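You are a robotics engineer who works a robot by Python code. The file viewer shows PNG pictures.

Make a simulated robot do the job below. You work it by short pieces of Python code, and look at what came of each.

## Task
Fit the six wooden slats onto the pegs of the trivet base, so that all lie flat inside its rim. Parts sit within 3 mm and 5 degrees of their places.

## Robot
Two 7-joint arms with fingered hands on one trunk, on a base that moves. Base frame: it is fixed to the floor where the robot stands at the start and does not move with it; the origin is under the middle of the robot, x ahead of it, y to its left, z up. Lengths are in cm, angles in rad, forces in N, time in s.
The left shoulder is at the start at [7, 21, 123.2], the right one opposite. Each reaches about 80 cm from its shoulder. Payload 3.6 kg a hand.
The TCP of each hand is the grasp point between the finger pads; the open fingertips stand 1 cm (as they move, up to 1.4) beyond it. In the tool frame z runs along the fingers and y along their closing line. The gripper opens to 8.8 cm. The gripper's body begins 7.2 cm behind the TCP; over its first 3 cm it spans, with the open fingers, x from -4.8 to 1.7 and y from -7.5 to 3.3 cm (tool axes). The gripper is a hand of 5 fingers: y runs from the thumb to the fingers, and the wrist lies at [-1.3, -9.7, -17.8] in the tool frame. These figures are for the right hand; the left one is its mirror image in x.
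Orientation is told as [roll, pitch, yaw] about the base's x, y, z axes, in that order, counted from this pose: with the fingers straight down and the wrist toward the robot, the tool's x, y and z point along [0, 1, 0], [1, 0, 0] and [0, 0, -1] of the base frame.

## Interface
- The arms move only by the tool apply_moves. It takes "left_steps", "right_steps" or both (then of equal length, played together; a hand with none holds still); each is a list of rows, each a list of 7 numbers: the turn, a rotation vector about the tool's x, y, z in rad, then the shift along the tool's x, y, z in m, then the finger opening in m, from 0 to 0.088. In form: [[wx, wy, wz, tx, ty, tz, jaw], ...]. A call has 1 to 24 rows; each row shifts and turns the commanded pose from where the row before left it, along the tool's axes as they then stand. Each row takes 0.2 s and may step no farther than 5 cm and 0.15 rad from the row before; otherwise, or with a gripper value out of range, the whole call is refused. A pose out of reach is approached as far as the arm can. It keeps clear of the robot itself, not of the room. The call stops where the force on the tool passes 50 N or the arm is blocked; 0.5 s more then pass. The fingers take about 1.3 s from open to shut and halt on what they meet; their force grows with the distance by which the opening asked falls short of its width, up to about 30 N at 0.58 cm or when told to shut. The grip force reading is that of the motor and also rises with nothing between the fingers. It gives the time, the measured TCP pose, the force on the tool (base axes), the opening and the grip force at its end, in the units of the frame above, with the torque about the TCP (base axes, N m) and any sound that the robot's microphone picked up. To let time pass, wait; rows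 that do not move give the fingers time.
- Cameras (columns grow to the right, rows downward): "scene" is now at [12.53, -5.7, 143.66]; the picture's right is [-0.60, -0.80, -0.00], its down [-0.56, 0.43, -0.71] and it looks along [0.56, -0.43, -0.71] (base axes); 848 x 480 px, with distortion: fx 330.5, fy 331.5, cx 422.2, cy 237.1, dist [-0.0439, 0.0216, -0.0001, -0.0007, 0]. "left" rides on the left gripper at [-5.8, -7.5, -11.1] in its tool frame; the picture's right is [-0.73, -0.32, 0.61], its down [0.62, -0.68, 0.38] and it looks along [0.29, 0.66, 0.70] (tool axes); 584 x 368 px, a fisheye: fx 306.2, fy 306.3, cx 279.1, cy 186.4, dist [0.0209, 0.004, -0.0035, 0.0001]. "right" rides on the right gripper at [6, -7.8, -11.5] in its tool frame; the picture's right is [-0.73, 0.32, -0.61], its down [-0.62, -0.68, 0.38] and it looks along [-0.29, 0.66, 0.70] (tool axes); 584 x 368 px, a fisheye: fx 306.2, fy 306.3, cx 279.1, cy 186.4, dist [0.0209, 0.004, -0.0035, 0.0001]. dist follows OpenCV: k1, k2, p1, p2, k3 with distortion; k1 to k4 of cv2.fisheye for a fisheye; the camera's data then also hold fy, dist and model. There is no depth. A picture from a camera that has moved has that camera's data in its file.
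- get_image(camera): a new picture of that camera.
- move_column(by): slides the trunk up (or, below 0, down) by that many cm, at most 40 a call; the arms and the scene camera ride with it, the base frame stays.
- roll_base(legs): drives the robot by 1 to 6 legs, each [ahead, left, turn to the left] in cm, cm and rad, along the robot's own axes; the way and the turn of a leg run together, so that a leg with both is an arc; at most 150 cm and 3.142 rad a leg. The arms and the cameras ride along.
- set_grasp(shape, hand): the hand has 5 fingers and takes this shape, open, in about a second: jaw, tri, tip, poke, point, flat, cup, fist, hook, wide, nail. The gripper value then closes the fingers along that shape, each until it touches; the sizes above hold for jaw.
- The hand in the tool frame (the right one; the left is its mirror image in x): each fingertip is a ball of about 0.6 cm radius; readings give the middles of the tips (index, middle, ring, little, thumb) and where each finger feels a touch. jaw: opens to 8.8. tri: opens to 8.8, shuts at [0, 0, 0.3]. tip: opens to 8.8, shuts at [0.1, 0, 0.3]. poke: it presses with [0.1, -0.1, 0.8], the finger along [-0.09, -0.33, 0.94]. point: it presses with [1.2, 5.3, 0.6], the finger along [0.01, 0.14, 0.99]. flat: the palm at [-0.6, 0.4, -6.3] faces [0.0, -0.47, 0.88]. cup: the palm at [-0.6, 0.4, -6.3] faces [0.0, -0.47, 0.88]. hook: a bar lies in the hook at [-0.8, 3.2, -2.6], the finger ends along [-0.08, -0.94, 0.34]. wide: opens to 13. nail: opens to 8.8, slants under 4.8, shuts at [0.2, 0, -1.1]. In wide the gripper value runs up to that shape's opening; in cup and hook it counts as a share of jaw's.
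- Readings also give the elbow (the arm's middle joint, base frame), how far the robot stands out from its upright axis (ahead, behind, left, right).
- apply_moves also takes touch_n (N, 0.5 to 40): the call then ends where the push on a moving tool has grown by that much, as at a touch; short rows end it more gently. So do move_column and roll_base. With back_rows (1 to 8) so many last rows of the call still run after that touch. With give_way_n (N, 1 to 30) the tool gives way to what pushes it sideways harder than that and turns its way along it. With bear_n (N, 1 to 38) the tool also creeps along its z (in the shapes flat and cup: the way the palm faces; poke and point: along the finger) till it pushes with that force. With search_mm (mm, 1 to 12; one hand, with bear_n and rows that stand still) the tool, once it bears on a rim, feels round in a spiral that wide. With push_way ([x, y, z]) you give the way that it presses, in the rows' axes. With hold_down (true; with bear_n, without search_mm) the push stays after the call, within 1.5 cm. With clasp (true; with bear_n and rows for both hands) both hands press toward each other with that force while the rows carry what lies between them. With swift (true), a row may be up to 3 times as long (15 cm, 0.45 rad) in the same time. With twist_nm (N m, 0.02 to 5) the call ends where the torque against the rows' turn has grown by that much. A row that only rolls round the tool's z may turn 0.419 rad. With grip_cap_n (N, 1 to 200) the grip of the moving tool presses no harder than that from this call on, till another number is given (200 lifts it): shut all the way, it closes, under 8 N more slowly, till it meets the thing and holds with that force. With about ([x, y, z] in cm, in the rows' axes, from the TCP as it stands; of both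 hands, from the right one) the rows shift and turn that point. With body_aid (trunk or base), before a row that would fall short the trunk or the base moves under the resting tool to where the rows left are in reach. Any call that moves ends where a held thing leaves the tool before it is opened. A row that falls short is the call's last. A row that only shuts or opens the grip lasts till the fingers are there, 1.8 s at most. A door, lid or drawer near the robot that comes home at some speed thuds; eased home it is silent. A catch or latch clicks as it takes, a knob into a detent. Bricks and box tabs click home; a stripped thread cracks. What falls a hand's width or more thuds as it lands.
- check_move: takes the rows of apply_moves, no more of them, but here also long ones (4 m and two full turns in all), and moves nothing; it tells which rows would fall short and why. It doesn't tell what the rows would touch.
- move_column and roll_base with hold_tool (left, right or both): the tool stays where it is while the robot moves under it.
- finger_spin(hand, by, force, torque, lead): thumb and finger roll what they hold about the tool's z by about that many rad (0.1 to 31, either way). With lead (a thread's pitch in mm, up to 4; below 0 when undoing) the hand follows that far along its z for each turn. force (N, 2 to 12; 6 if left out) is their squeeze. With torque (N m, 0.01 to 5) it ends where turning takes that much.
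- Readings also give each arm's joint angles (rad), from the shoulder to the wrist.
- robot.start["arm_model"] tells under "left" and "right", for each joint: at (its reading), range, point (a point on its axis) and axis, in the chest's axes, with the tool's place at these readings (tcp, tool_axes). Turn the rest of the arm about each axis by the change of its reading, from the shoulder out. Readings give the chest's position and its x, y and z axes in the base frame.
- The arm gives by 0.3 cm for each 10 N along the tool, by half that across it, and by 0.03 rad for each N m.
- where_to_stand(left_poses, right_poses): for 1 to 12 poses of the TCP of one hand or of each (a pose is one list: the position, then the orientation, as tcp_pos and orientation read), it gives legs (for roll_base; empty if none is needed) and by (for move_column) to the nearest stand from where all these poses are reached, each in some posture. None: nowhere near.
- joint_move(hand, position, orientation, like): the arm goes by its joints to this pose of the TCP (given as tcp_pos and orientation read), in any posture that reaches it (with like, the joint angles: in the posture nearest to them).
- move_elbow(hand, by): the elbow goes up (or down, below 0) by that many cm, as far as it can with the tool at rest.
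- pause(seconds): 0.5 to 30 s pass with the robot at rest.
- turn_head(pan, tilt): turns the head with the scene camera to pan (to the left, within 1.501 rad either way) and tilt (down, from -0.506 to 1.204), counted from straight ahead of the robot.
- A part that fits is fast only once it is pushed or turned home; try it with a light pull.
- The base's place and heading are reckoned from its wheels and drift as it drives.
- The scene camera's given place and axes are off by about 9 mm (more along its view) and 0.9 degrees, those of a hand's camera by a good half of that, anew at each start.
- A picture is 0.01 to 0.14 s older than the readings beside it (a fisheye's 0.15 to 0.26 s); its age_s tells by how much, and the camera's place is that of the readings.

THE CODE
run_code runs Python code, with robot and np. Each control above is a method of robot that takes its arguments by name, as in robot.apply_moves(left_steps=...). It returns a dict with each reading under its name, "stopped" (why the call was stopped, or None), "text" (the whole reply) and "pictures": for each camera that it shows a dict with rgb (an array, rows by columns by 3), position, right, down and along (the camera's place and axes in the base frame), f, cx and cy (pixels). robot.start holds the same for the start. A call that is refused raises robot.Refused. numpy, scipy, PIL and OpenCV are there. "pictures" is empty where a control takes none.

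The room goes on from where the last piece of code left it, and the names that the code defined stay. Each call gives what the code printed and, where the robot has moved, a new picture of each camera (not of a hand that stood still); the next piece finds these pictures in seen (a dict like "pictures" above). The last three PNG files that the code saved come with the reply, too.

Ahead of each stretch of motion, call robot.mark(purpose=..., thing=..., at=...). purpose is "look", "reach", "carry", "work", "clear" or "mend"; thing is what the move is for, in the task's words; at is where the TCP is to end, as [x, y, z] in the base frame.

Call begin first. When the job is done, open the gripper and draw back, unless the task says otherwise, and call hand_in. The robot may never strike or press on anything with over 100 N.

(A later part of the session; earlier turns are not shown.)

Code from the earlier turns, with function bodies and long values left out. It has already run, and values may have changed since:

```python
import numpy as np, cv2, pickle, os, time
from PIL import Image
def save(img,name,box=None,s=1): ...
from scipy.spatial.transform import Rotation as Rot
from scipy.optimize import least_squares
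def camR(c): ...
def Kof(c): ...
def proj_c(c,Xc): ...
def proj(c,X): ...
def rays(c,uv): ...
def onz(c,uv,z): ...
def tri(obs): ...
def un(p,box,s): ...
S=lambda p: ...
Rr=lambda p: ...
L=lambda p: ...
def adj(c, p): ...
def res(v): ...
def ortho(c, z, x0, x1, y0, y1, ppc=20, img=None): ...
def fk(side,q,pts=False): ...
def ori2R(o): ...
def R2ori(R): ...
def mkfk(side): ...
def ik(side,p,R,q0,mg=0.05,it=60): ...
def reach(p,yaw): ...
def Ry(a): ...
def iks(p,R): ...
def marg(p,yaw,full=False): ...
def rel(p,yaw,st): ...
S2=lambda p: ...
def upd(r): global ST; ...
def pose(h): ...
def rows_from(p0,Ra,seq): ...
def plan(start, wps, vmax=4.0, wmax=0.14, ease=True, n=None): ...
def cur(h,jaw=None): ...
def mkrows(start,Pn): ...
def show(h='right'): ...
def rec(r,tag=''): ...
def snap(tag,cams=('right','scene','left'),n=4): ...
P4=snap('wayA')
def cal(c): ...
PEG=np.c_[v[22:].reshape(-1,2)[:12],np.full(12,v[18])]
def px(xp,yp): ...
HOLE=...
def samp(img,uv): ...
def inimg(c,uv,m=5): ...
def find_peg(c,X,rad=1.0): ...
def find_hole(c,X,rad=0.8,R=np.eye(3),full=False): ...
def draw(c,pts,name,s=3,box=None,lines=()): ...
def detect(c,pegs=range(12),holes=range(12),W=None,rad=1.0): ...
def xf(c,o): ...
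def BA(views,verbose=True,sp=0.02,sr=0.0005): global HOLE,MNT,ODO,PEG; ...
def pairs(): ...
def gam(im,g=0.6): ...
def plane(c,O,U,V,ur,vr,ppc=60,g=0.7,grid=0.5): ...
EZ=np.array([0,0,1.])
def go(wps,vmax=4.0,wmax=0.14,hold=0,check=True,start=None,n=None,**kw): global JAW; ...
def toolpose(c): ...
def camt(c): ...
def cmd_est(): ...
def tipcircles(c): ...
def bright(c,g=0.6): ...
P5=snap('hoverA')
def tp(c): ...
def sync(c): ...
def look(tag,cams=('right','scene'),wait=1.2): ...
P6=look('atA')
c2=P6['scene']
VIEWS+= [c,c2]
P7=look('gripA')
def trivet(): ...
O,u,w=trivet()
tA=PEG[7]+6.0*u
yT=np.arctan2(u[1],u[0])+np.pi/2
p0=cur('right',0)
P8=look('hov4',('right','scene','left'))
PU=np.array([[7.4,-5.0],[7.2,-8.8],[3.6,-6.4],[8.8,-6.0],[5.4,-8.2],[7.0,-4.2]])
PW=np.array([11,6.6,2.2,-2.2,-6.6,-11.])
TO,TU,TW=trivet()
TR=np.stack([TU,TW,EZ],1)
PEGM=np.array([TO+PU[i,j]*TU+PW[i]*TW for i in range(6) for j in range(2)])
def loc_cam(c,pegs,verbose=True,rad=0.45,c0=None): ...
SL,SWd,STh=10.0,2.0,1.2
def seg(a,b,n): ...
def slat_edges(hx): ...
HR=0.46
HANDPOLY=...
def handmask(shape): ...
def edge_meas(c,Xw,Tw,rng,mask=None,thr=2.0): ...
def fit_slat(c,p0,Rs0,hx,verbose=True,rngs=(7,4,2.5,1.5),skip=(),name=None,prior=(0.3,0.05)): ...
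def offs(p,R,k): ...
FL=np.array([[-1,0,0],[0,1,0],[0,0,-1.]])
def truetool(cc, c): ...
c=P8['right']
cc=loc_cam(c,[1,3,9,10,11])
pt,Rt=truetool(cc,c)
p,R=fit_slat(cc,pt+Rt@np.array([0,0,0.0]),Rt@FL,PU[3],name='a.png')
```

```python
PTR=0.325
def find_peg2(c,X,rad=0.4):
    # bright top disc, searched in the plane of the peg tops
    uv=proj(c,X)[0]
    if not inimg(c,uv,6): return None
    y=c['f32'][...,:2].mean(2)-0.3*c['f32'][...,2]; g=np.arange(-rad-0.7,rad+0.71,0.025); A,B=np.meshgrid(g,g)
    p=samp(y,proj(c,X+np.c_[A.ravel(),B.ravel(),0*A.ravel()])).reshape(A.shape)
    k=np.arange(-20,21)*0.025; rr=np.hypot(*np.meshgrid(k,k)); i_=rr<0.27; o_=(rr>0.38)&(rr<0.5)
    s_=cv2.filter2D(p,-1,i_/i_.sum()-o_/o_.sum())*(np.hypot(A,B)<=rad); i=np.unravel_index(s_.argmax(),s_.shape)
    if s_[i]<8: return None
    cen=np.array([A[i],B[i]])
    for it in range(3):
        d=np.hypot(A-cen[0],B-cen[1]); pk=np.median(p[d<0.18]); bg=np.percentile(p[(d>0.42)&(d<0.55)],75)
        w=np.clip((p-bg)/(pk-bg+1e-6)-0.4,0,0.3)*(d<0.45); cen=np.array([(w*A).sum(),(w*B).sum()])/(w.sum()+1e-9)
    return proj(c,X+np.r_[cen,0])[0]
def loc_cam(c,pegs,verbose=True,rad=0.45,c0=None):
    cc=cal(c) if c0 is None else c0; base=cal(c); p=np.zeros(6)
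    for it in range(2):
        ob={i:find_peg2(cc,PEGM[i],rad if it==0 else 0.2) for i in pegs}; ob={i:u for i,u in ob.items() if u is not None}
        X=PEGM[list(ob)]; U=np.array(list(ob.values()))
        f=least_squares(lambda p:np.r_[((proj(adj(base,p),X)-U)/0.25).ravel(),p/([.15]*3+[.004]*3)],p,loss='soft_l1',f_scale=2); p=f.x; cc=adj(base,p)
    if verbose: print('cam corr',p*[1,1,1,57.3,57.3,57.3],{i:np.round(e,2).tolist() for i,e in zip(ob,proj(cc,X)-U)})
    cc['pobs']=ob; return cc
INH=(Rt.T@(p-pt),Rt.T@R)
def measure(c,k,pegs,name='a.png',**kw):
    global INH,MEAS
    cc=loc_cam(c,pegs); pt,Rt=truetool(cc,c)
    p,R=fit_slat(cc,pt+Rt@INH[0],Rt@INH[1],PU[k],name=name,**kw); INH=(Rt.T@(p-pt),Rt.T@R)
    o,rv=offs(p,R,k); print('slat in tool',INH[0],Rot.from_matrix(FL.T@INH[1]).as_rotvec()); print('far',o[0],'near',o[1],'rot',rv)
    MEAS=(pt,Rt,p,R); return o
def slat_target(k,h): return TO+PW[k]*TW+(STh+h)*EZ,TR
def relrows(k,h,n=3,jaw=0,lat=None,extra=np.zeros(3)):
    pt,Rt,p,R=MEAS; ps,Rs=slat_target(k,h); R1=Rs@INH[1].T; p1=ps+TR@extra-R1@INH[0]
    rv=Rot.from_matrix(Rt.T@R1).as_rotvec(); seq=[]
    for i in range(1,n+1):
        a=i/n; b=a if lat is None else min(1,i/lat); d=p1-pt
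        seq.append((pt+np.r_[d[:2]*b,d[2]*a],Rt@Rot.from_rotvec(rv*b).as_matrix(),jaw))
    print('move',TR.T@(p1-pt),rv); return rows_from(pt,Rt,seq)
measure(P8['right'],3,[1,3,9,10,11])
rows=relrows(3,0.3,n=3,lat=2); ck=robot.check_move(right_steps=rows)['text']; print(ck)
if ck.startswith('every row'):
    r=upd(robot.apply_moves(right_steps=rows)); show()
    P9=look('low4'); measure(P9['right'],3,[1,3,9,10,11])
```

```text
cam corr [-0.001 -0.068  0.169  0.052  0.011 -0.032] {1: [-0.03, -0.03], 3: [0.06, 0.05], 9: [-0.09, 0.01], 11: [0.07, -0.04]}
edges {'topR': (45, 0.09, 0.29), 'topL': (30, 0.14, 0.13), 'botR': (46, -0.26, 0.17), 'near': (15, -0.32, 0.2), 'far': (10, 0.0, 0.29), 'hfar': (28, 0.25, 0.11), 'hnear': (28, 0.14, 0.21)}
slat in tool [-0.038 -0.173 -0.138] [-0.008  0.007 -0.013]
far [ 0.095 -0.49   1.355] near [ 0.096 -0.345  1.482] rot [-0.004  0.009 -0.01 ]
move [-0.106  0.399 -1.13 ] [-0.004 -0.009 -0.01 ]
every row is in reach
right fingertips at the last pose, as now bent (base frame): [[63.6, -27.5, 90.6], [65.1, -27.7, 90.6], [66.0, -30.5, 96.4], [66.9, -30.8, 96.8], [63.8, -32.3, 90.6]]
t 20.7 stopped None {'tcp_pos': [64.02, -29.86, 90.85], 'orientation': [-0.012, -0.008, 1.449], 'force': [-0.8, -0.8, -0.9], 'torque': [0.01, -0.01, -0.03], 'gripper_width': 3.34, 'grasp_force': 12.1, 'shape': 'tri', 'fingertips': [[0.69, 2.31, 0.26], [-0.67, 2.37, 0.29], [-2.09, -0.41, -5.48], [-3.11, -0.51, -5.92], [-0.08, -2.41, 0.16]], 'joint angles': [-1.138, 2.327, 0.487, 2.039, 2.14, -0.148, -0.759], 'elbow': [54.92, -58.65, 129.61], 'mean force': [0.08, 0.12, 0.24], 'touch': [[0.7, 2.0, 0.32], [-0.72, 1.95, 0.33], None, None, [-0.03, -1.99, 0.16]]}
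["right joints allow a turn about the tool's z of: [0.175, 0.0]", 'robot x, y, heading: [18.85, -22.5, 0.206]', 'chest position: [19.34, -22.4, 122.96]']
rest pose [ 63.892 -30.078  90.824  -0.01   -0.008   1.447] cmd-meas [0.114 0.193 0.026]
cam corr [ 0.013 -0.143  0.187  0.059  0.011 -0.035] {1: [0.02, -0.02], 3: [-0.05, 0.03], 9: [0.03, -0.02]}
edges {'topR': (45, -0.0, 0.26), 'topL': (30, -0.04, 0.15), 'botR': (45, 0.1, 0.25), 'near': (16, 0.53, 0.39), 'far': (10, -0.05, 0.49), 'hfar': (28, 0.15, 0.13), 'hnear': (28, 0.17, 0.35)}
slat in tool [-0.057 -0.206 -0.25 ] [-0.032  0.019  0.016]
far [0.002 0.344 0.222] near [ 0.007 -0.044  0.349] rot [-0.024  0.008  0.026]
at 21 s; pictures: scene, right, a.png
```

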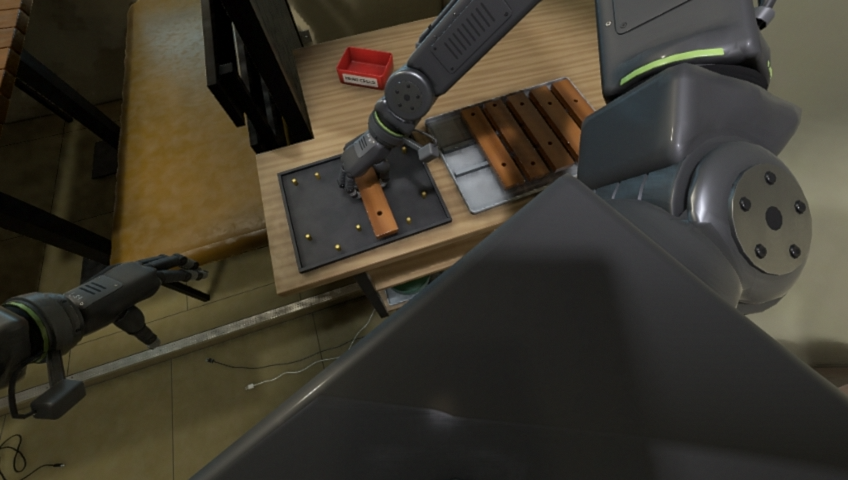

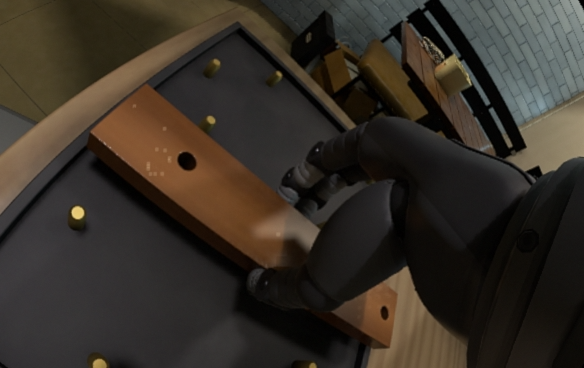

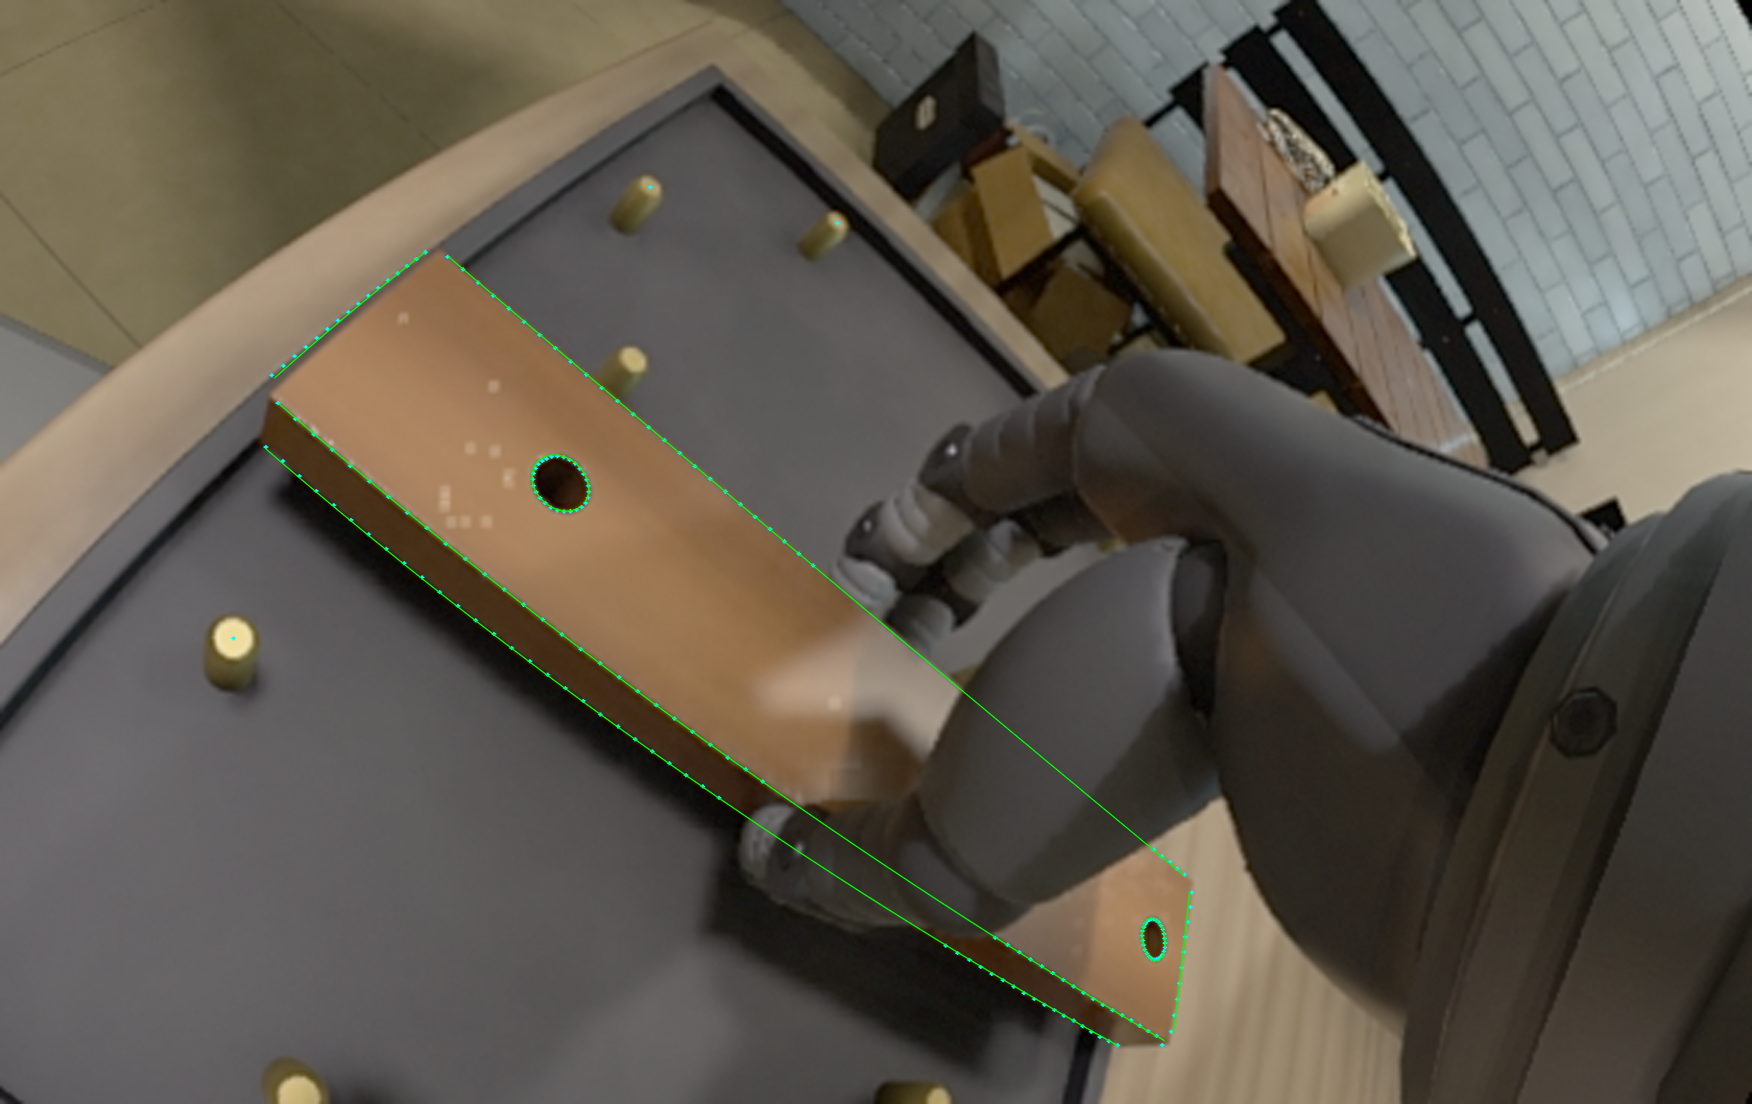

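```python
def fit_slat(c,p0,Rs0,hx,verbose=True,rngs=(6,3.5,2,1.5,1.2),skip=(),name=None,prior=(0.3,0.05)):
    E=[e for e in slat_edges(hx) if e[0] not in skip]; P=np.vstack([e[1] for e in E]); T=np.vstack([e[2] for e in E]); lab=np.concatenate([[e[0]]*len(e[1]) for e in E])
    mask=handmask(c['f32'].shape) if c['cam']=='right' else None; x=np.zeros(6)
    def ps(x): return p0+Rs0@x[:3],Rs0@Rot.from_rotvec(x[3:]).as_matrix()
    for it,rg in enumerate(rngs):
        p,R=ps(x); U,N,ok,gm=edge_meas(c,P@R.T+p,T@R.T,rg,mask)
        if it<2: ok&=~np.isin(lab,['near','far','botR'] if it==0 else ['near','far'])
        wt=np.clip(gm/12,0.25,1)[ok]
        def rs(x):
            p,R=ps(x); return np.r_[wt*((proj(c,P[ok]@R.T+p)-U[ok])*N[ok]).sum(1)/0.3,x/([prior[0]]*3+[prior[1]]*3)]
        f=least_squares(rs,x,loss='cauchy',f_scale=max(1.0,rg/1.2)); x=f.x
    p,R=ps(x); e=((proj(c,P@R.T+p)-U)*N).sum(1)
    if verbose: print('edges',{str(k):(int((ok&(lab==k)).sum()),round(float(np.median(e[ok&(lab==k)])),2),round(float(e[ok&(lab==k)].std()),2)) for k in dict.fromkeys(lab) if (ok&(lab==k)).any()})
    if name: draw(bright(c),list(U[ok])+list(c.get('pobs',{}).values())+list(c.get('robs',[])),name,3,None,[proj(c,e_[1]@R.T+p) for e_ in E])
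    return p,R
HR=0.45
measure(P8['right'],3,[1,3,9,11],name=None); measure(P9['right'],3,[1,3,5,9],name='a.png')
# rim size: intersect the outer top edge seen from several views
cs=[loc_cam(P4['right'],[0,2,3,4,5,6,7,8,9,10,11]),loc_cam(P8['right'],[1,3,9,11]),loc_cam(P5['right'],[1,3,5,7,9,11,2,4])]
ims=[plane(c,TO-0.6*EZ,TU,TW,(-12,12),(-15,15),25,0.6,1) for c in cs]
Image.fromarray(np.hstack(ims)).save('b.png')
```

```text
cam corr [-0.001 -0.068  0.169  0.052  0.011 -0.032] {1: [-0.03, -0.03], 3: [0.06, 0.05], 9: [-0.09, 0.01], 11: [0.07, -0.04]}
edges {'topR': (45, 0.08, 0.11), 'topL': (30, 0.11, 0.13), 'botR': (46, -0.25, 0.17), 'near': (16, -0.38, 0.19), 'far': (10, -0.01, 0.29), 'hfar': (28, 0.13, 0.1), 'hnear': (28, -0.08, 0.2)}
slat in tool [-0.038 -0.174 -0.141] [-0.008  0.008 -0.012]
far [ 0.094 -0.489  1.355] near [ 0.095 -0.347  1.486] rot [-0.004  0.009 -0.01 ]
cam corr [ 0.015 -0.143  0.186  0.056  0.006 -0.033] {1: [0.01, -0.04], 3: [-0.07, 0.02], 5: [0.03, 0.05], 9: [0.02, -0.04]}
edges {'topR': (44, 0.07, 0.12), 'topL': (30, 0.01, 0.07), 'botR': (45, -0.13, 0.2), 'near': (16, 0.94, 1.19), 'far': (10, 0.01, 0.37), 'hfar': (28, 0.07, 0.09), 'hnear': (28, -0.08, 0.13)}
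slat in tool [-0.078 -0.173 -0.199] [-0.024  0.015  0.013]
far [0.028 0.366 0.206] near [0.033 0.013 0.277] rot [-0.016  0.005  0.024]
cam corr [-0.055 -0.026  0.076 -0.029 -0.027 -0.035] {0: [0.06, -0.04], 2: [0.02, 0.08], 3: [-0.07, 0.01], 4: [-0.05, 0.03], 5: [0.09, -0.08], 6: [0.01, -0.0], 7: [-0.08, 0.09], 8: [0.02, 0.12], 9: [-0.01, -0.02], 10: [-0.07, -0.18], 11: [0.07, -0.01]}
cam corr [-0.001 -0.068  0.169  0.052  0.011 -0.032] {1: [-0.03, -0.03], 3: [0.06, 0.05], 9: [-0.09, 0.01], 11: [0.07, -0.04]}
cam corr [ 0.049  0.089 -0.041  0.104 -0.055  0.246] {1: [-0.0, -0.23], 3: [0.03, -0.0], 5: [0.03, -0.07], 7: [-0.04, -0.15], 9: [0.09, 0.14], 11: [-0.01, 0.01], 2: [-0.07, 0.2], 4: [-0.03, 0.07]}
at 21 s; pictures: a.png, b.png
```

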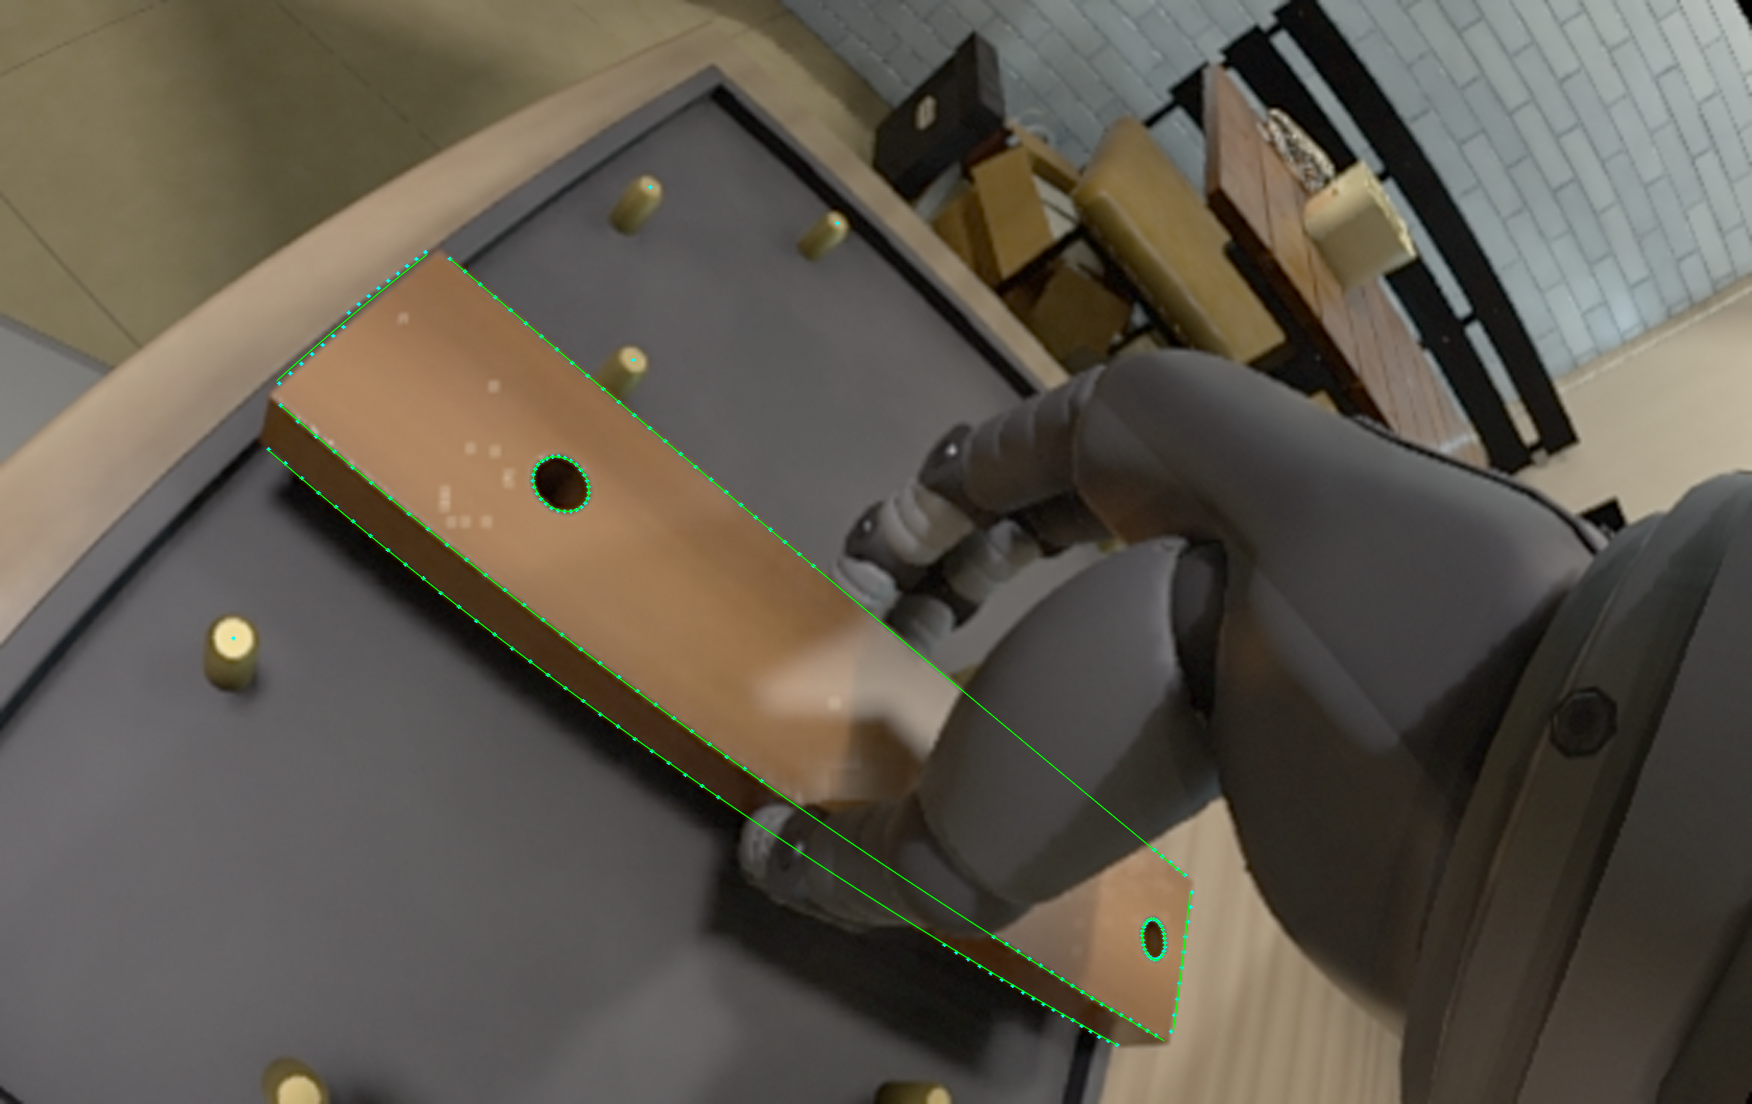

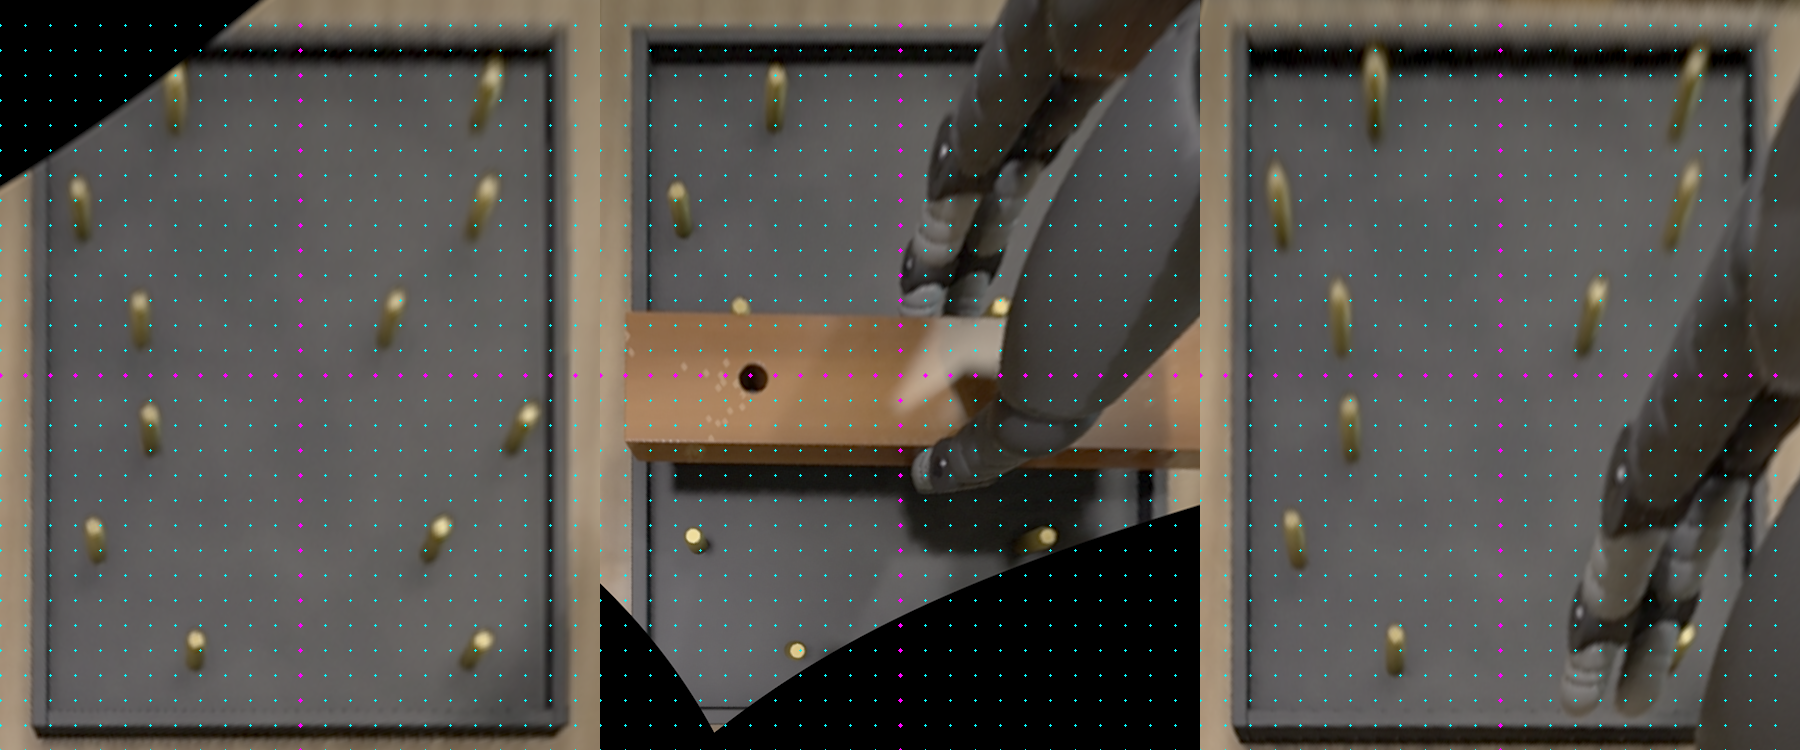

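```python
def rim_edges(q):
    a,b,z=q; E=[]
    for nm,p0,p1,n in(('N',(-a,-b+.5,z),(-a,b-.5,z),70),('F',(a,-b+.5,z),(a,b-.5,z),50),('L',(-a+.5,b,z),(a-.5,b,z),50),('R',(-a+.5,-b,z),(a-.5,-b,z),50)):
        t=np.array(p1,float)-p0; E.append((nm,seg(p0,p1,n)@TR.T+TO,np.tile(TR@t/np.linalg.norm(t),(n,1))))
    return E
def rim_obs(c,q,rng=2,occl=None):
    E=rim_edges(q); loc=TR.T@(c['position']-TO); out=[]
    vis={'N':loc[0]>-q[0]+0.5,'F':loc[0]<q[0],'L':loc[1]<q[1],'R':loc[1]>-q[1]+0.5}
    mask=handmask(c['f32'].shape) if c['cam']=='right' else np.zeros(c['f32'].shape[:2],np.uint8)
    if occl is not None: mask=mask|occl
    for i,(nm,P,T) in enumerate(E):
        if not vis[nm]: continue
        U,N,ok,gm=edge_meas(c,P,T,rng,mask,thr=6); out.append((i,U,N,ok))
    return out
def slatmask(c,p,R,grow=5):
    m=np.zeros(c['f32'].shape[:2],np.uint8)
    for x0 in np.arange(-10,10,2.):
        B=np.array([[x,y,z] for x in(x0,x0+2) for y in(-2,0,2) for z in(0,-1.2)]); cv2.fillConvexPoly(m,cv2.convexHull(proj(c,B@R.T+p).round().astype(np.int32)),1)
    return cv2.dilate(m,np.ones((2*grow+1,)*2,np.uint8))
c9=loc_cam(P9['right'],[1,3,5,9]); cs=[loc_cam(P4['right'],[0,2,3,4,5,6,7,8,9,10,11]),loc_cam(P8['right'],[1,3,8,9,11]),loc_cam(P5['right'],[1,3,5,7,9,11,2,4]),c9]
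oc=[None,None,None,None]
for i in(1,3):
    pt,Rt=truetool(cs[i],[0,P8,0,P9][i]['right']); oc[i]=slatmask(cs[i],pt+Rt@INH[0],Rt@INH[1],8)
q=np.array([10.75,13.95,-0.6])
for rg in(3,2,1.5):
    ob=[rim_obs(c,q,rg,o) for c,o in zip(cs,oc)]
    def rs(q,split=False):
        E=rim_edges(q); o=[((proj(c,E[i][1][ok])-U[ok])*N[ok]).sum(1) for c,o_ in zip(cs,ob) for i,U,N,ok in o_ if ok.any()]
        return o if split else np.concatenate(o)
    q=least_squares(rs,q,loss='cauchy',f_scale=0.4).x
print(q,[(len(e),round(np.median(e),2),round(e.std(),2)) for e in rs(q,True)]); RIM=q
def loc_cam2(c,pegs,occl_fn=None,verbose=True,holes=()):
    base=cal(c); cc=base; p=np.zeros(6); E=rim_edges(RIM)
    for it,(rad,rg) in enumerate(((0.45,5),(0.25,2.5),(0.2,1.5))):
        ob={i:find_peg2(cc,PEGM[i],rad) for i in pegs}; ob={i:u for i,u in ob.items() if u is not None}
        X=PEGM[list(ob)]; U=np.array(list(ob.values())).reshape(-1,2)
        ro=[o for o in rim_obs(cc,RIM,rg,occl_fn(cc) if occl_fn else None) if o[3].sum()>3] if(it>0 or len(ob)<2) else []
        def rs(p,split=False):
            a=adj(base,p); e=[((proj(a,E[i][1][ok])-U_[ok])*N[ok]).sum(1) for i,U_,N,ok in ro]
            if split: return e
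            return np.r_[((proj(a,X)-U)/0.15).ravel() if len(X) else [],np.concatenate(e)/0.7 if e else [],p/([.15]*3+[.003]*3)]
        p=least_squares(rs,p,loss='cauchy',f_scale=[8,2,1.2][it]).x; cc=adj(base,p)
    if verbose: print('cam corr',p*[1,1,1,57.3,57.3,57.3],{i:np.round(e,2).tolist() for i,e in zip(ob,proj(cc,X)-U)} if len(X) else '',[(E[o[0]][0],len(e),round(float(np.median(e)),2),round(float(e.std()),2)) for o,e in zip(ro,rs(p,True))])
    cc['pobs']=ob; cc['robs']=[u for o in ro for u in o[1][o[3]]]; return cc
def measure(c,k,pegs,name='a.png',**kw):
    global INH,MEAS
    b=cal(c); pt,Rt=toolpose(c)
    p,R=fit_slat(b,pt+Rt@INH[0],Rt@INH[1],PU[k],verbose=False,skip=('near',),**kw); INH=(Rt.T@(p-pt),Rt.T@R)
    om=slatmask(b,p,R,4)
    cc=loc_cam2(c,pegs,lambda a:om); pt,Rt=truetool(cc,c)
    p,R=fit_slat(cc,pt+Rt@INH[0],Rt@INH[1],PU[k],name=name,skip=('near',),rngs=(2,1.5,1.2,1.2),**kw); INH=(Rt.T@(p-pt),Rt.T@R)
    o,rv=offs(p,R,k); print('slat in tool',INH[0],Rot.from_matrix(FL.T@INH[1]).as_rotvec()); print('far',o[0],'near',o[1],'rot',rv)
    MEAS=(pt,Rt,p,R); return o
measure(P8['right'],3,[1,3,8,9,11],name=None); measure(P9['right'],3,[1,3,5,9],name=None)
rows=relrows(3,0.15,n=2); ck=robot.check_move(right_steps=rows)['text']
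if ck.startswith('every row'):
    r=upd(robot.apply_moves(right_steps=rows)); show()
    P10=look('low4b'); measure(P10['right'],3,[1,3,5,9])
```

```text
cam corr [ 0.015 -0.143  0.186  0.056  0.006 -0.033] {1: [0.01, -0.04], 3: [-0.07, 0.02], 5: [0.03, 0.05], 9: [0.02, -0.04]}
cam corr [-0.055 -0.026  0.076 -0.029 -0.027 -0.035] {0: [0.06, -0.04], 2: [0.02, 0.08], 3: [-0.07, 0.01], 4: [-0.05, 0.03], 5: [0.09, -0.08], 6: [0.01, -0.0], 7: [-0.08, 0.09], 8: [0.02, 0.12], 9: [-0.01, -0.02], 10: [-0.07, -0.18], 11: [0.07, -0.01]}
cam corr [-0.005 -0.079  0.166  0.032  0.033 -0.07 ] {1: [-0.02, 0.0], 3: [0.08, 0.06], 8: [0.03, -0.06], 9: [-0.1, 0.03], 11: [0.03, -0.04]}
cam corr [ 0.049  0.089 -0.041  0.104 -0.055  0.246] {1: [-0.0, -0.23], 3: [0.03, -0.0], 5: [0.03, -0.07], 7: [-0.04, -0.15], 9: [0.09, 0.14], 11: [-0.01, 0.01], 2: [-0.07, 0.2], 4: [-0.03, 0.07]}
[10.83  14.168 -0.743] [(53, np.float64(-0.02), np.float64(0.11)), (50, np.float64(-0.08), np.float64(0.21)), (27, np.float64(-0.75), np.float64(0.16)), (39, np.float64(-0.08), np.float64(0.14)), (1, np.float64(-0.69), np.float64(0.0)), (32, np.float64(0.1), np.float64(0.11)), (70, np.float64(0.13), np.float64(0.05)), (2, np.float64(0.19), np.float64(0.16)), (50, np.float64(-0.49), np.float64(0.23)), (40, np.float64(-0.01), np.float64(0.11)), (1, np.float64(-0.53), np.float64(0.0)), (31, np.float64(0.2), np.float64(0.13))]
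cam corr [ 0.008 -0.088  0.165  0.009 -0.008 -0.064] {1: [0.02, -0.01], 3: [0.09, 0.08], 8: [0.01, -0.06], 9: [-0.07, 0.13], 11: [0.05, -0.04]} [('N', 41, -0.06, 0.1), ('L', 32, 0.03, 0.12)]
edges {'topR': (45, 0.05, 0.1), 'topL': (30, 0.03, 0.13), 'botR': (46, -0.07, 0.19), 'far': (10, -0.05, 0.4), 'hfar': (28, 0.12, 0.12), 'hnear': (28, -0.04, 0.14)}
slat in tool [-0.026 -0.206 -0.19 ] [-0.016  0.012 -0.009]
far [ 0.075 -0.502  1.38 ] near [ 0.076 -0.403  1.571] rot [-0.012  0.013 -0.007]
cam corr [ 0.035 -0.164  0.179 -0.01  -0.041 -0.076] {1: [0.08, -0.12], 3: [-0.03, -0.03], 5: [0.01, 0.05], 9: [0.02, -0.01]} [('N', 42, -0.01, 0.08), ('L', 31, 0.07, 0.13)]
edges {'topR': (44, 0.07, 0.12), 'topL': (30, 0.03, 0.07), 'botR': (45, -0.14, 0.19), 'far': (10, 0.02, 0.37), 'hfar': (28, 0.07, 0.09), 'hnear': (28, -0.08, 0.13)}
slat in tool [-0.078 -0.172 -0.197] [-0.024  0.015  0.013]
far [0.031 0.364 0.223] near [0.035 0.012 0.286] rot [-0.018  0.004  0.024]
move [-0.033 -0.171 -0.107] [-0.017 -0.004  0.024]
t 21.3 stopped None {'tcp_pos': [63.89, -30.1, 90.88], 'orientation': [-0.016, -0.016, 1.429], 'force': [0.4, 0.1, -0.9], 'torque': [0.02, -0.01, 0.02], 'gripper_width': 3.34, 'grasp_force': 12.5, 'shape': 'tri', 'fingertips': [[0.8, 2.29, 0.37], [-0.66, 2.3, 0.25], [-2.09, -0.41, -5.48], [-3.11, -0.51, -5.92], [-0.08, -2.41, 0.16]], 'joint angles': [-1.133, 2.323, 0.471, 2.046, 2.136, -0.122, -0.749], 'elbow': [55.12, -58.58, 129.74], 'mean force': [0.08, 0.12, 0.24], 'touch': [[0.68, 1.96, 0.38], [-0.63, 2.0, 0.35], None, None, [-0.1, -2.02, 0.19]]}
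["right joints allow a turn about the tool's z of: [0.175, 0.0]", 'robot x, y, heading: [18.85, -22.5, 0.206]', 'chest position: [19.33, -22.42, 122.96]']
rest pose [ 63.879 -30.035  90.774  -0.014  -0.017   1.428] cmd-meas [ 0.063  0.002 -0.037]
cam corr [ 0.084  0.02   0.029  0.128 -0.433 -0.395] {1: [0.06, 0.01], 3: [-0.0, -0.02], 5: [-0.01, 0.04], 9: [0.04, 0.0]} [('N', 44, -0.05, 0.07), ('L', 31, 0.06, 0.15)]
edges {'topR': (43, 0.05, 0.11), 'topL': (30, 0.03, 0.1), 'botR': (45, -0.07, 0.19), 'far': (10, -0.04, 0.36), 'hfar': (28, 0.12, 0.18), 'hnear': (28, -0.07, 0.16)}
slat in tool [-0.027 -0.183 -0.179] [-0.026 -0.005  0.019]
far [0.008 0.14  0.368] near [ 0.013 -0.129  0.099] rot [-0.015 -0.018  0.018]
at 21 s; pictures: scene, a.png
```

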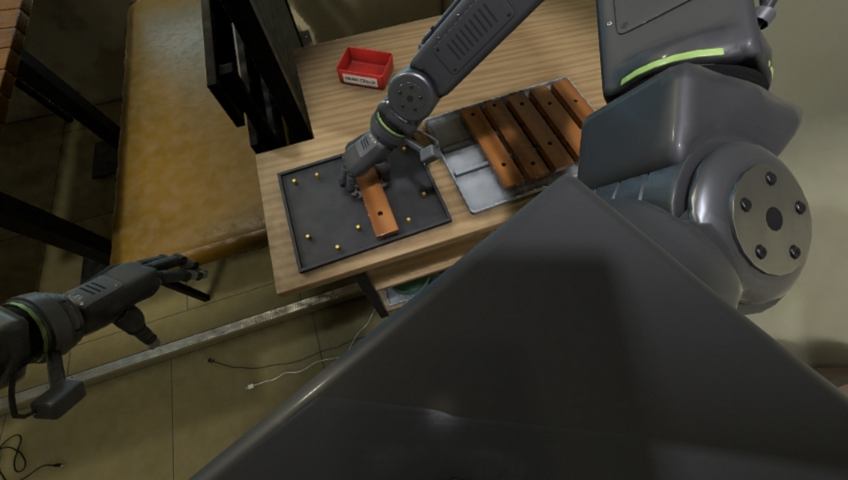

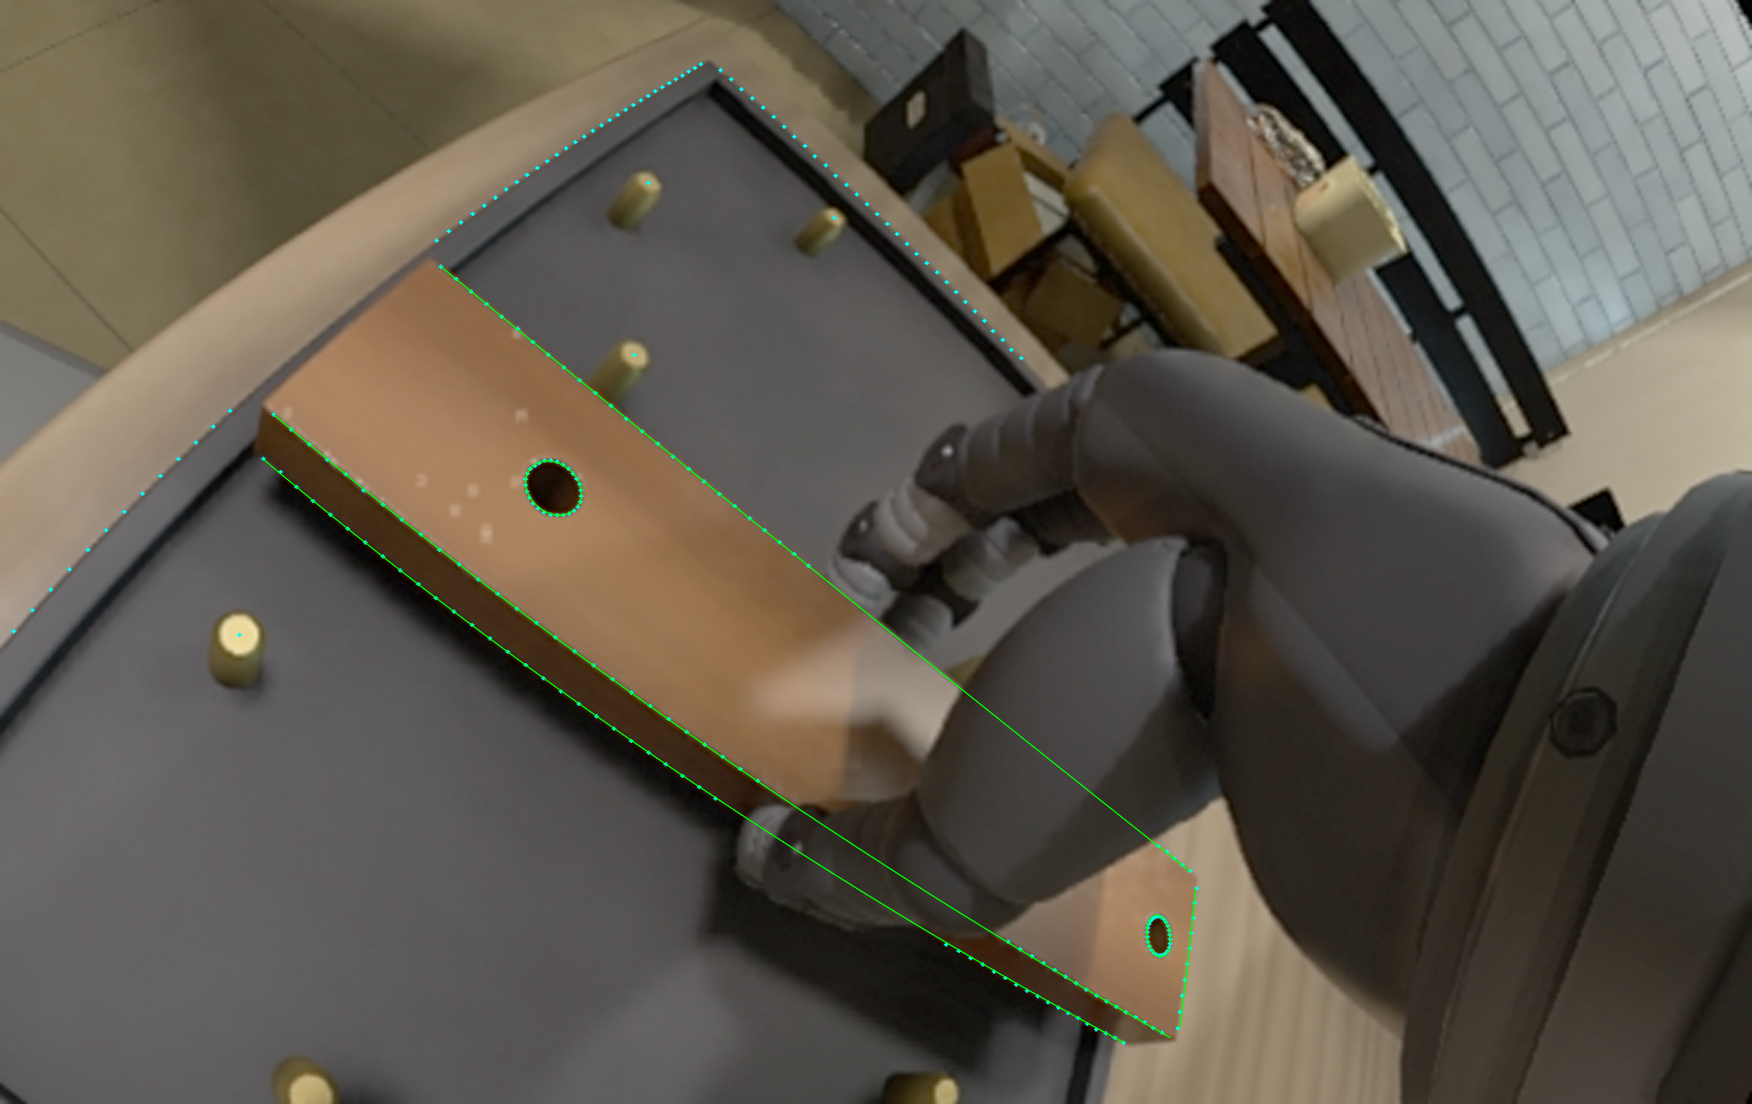

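```python
def insert_rows(k,h0,h1,step=0.13,jaw=0,gain=1.0):
    pt,Rt,p,R=MEAS; ps,Rs=slat_target(k,h0); R1=Rs@INH[1].T; p1=ps-R1@INH[0]
    n=max(1,int(np.ceil((h0-h1)/step))); seq=[(p1,R1,jaw)]+[(p1-EZ*(h0-h1)*i/n,R1,jaw) for i in range(1,n+1)]
    print('move',TR.T@(p1-pt),Rot.from_matrix(Rt.T@R1).as_rotvec()); return rows_from(pt,Rt,seq)
rows=insert_rows(3,0.2,-1.25); ck=robot.check_move(right_steps=rows)['text']; print(ck[:60])
if ck.startswith('every row'):
    r=upd(robot.apply_moves(right_steps=rows,touch_n=3)); show()
    P11=look('in4'); measure(P11['right'],3,[1,3,5,9])
```

```text
move [ 0.012  0.005 -0.005] [-0.014  0.018  0.018]
every row is in reach
right fingertips at the last pose, as 
t 23.3 stopped stopped in row 8 (right hand): the force on the tool changed by as much as was asked; the commanded pose now lies on the row's line, as far along as the tool got {'tcp_pos': [63.97, -29.99, 90.29], 'orientation': [0.0, -0.035, 1.41], 'force': [0.6, -1.9, 0.4], 'torque': [-0.01, 0.02, 0.03], 'gripper_width': 3.31, 'grasp_force': 11.9, 'shape': 'tri', 'fingertips': [[0.8, 2.29, 0.37], [-0.66, 2.3, 0.25], [-2.09, -0.41, -5.48], [-3.11, -0.51, -5.92], [0.01, -2.53, 0.29]], 'joint angles': [-1.168, 2.328, 0.469, 2.023, 2.347, -0.093, -0.951], 'elbow': [55.33, -58.45, 129.6], 'mean force': [0.08, 0.12, 0.24], 'touch': [[0.82, 1.97, 0.42], [-0.68, 1.96, 0.31], None, None, [-0.01, -2.12, 0.3]]}
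["right joints allow a turn about the tool's z of: [0.524, 0.0]", 'robot x, y, heading: [18.85, -22.5, 0.206]', 'chest position: [19.27, -22.46, 123.27]', "stopped in row 8 (right hand): the force on the tool changed by as much as was asked; the commanded pose now lies on the row's line, as far along as the tool got"]
rest pose [ 63.866 -30.049  90.163   0.004  -0.035   1.408] cmd-meas [0.064 0.062 0.057]
cam corr [ 0.061 -0.052  0.082 -0.076 -0.078  0.019] {1: [0.16, -0.05], 3: [-0.03, -0.22], 5: [-0.01, 0.1], 9: [0.03, -0.01]} [('N', 42, -0.01, 0.06), ('L', 33, 0.11, 0.12)]
edges {'topR': (44, -0.01, 0.19), 'topL': (28, -0.06, 0.48), 'botR': (45, 0.09, 0.18), 'far': (7, -0.41, 0.46), 'hfar': (25, -0.11, 0.61), 'hnear': (28, -0.1, 0.18)}
slat in tool [-0.076 -0.344 -0.397] [-0.031  0.04   0.011]
far [-0.001 -0.296 -0.574] near [ 0.016 -0.021  0.083] rot [ 0.003  0.044 -0.019]
at 23 s; pictures: scene, right, a.png
```

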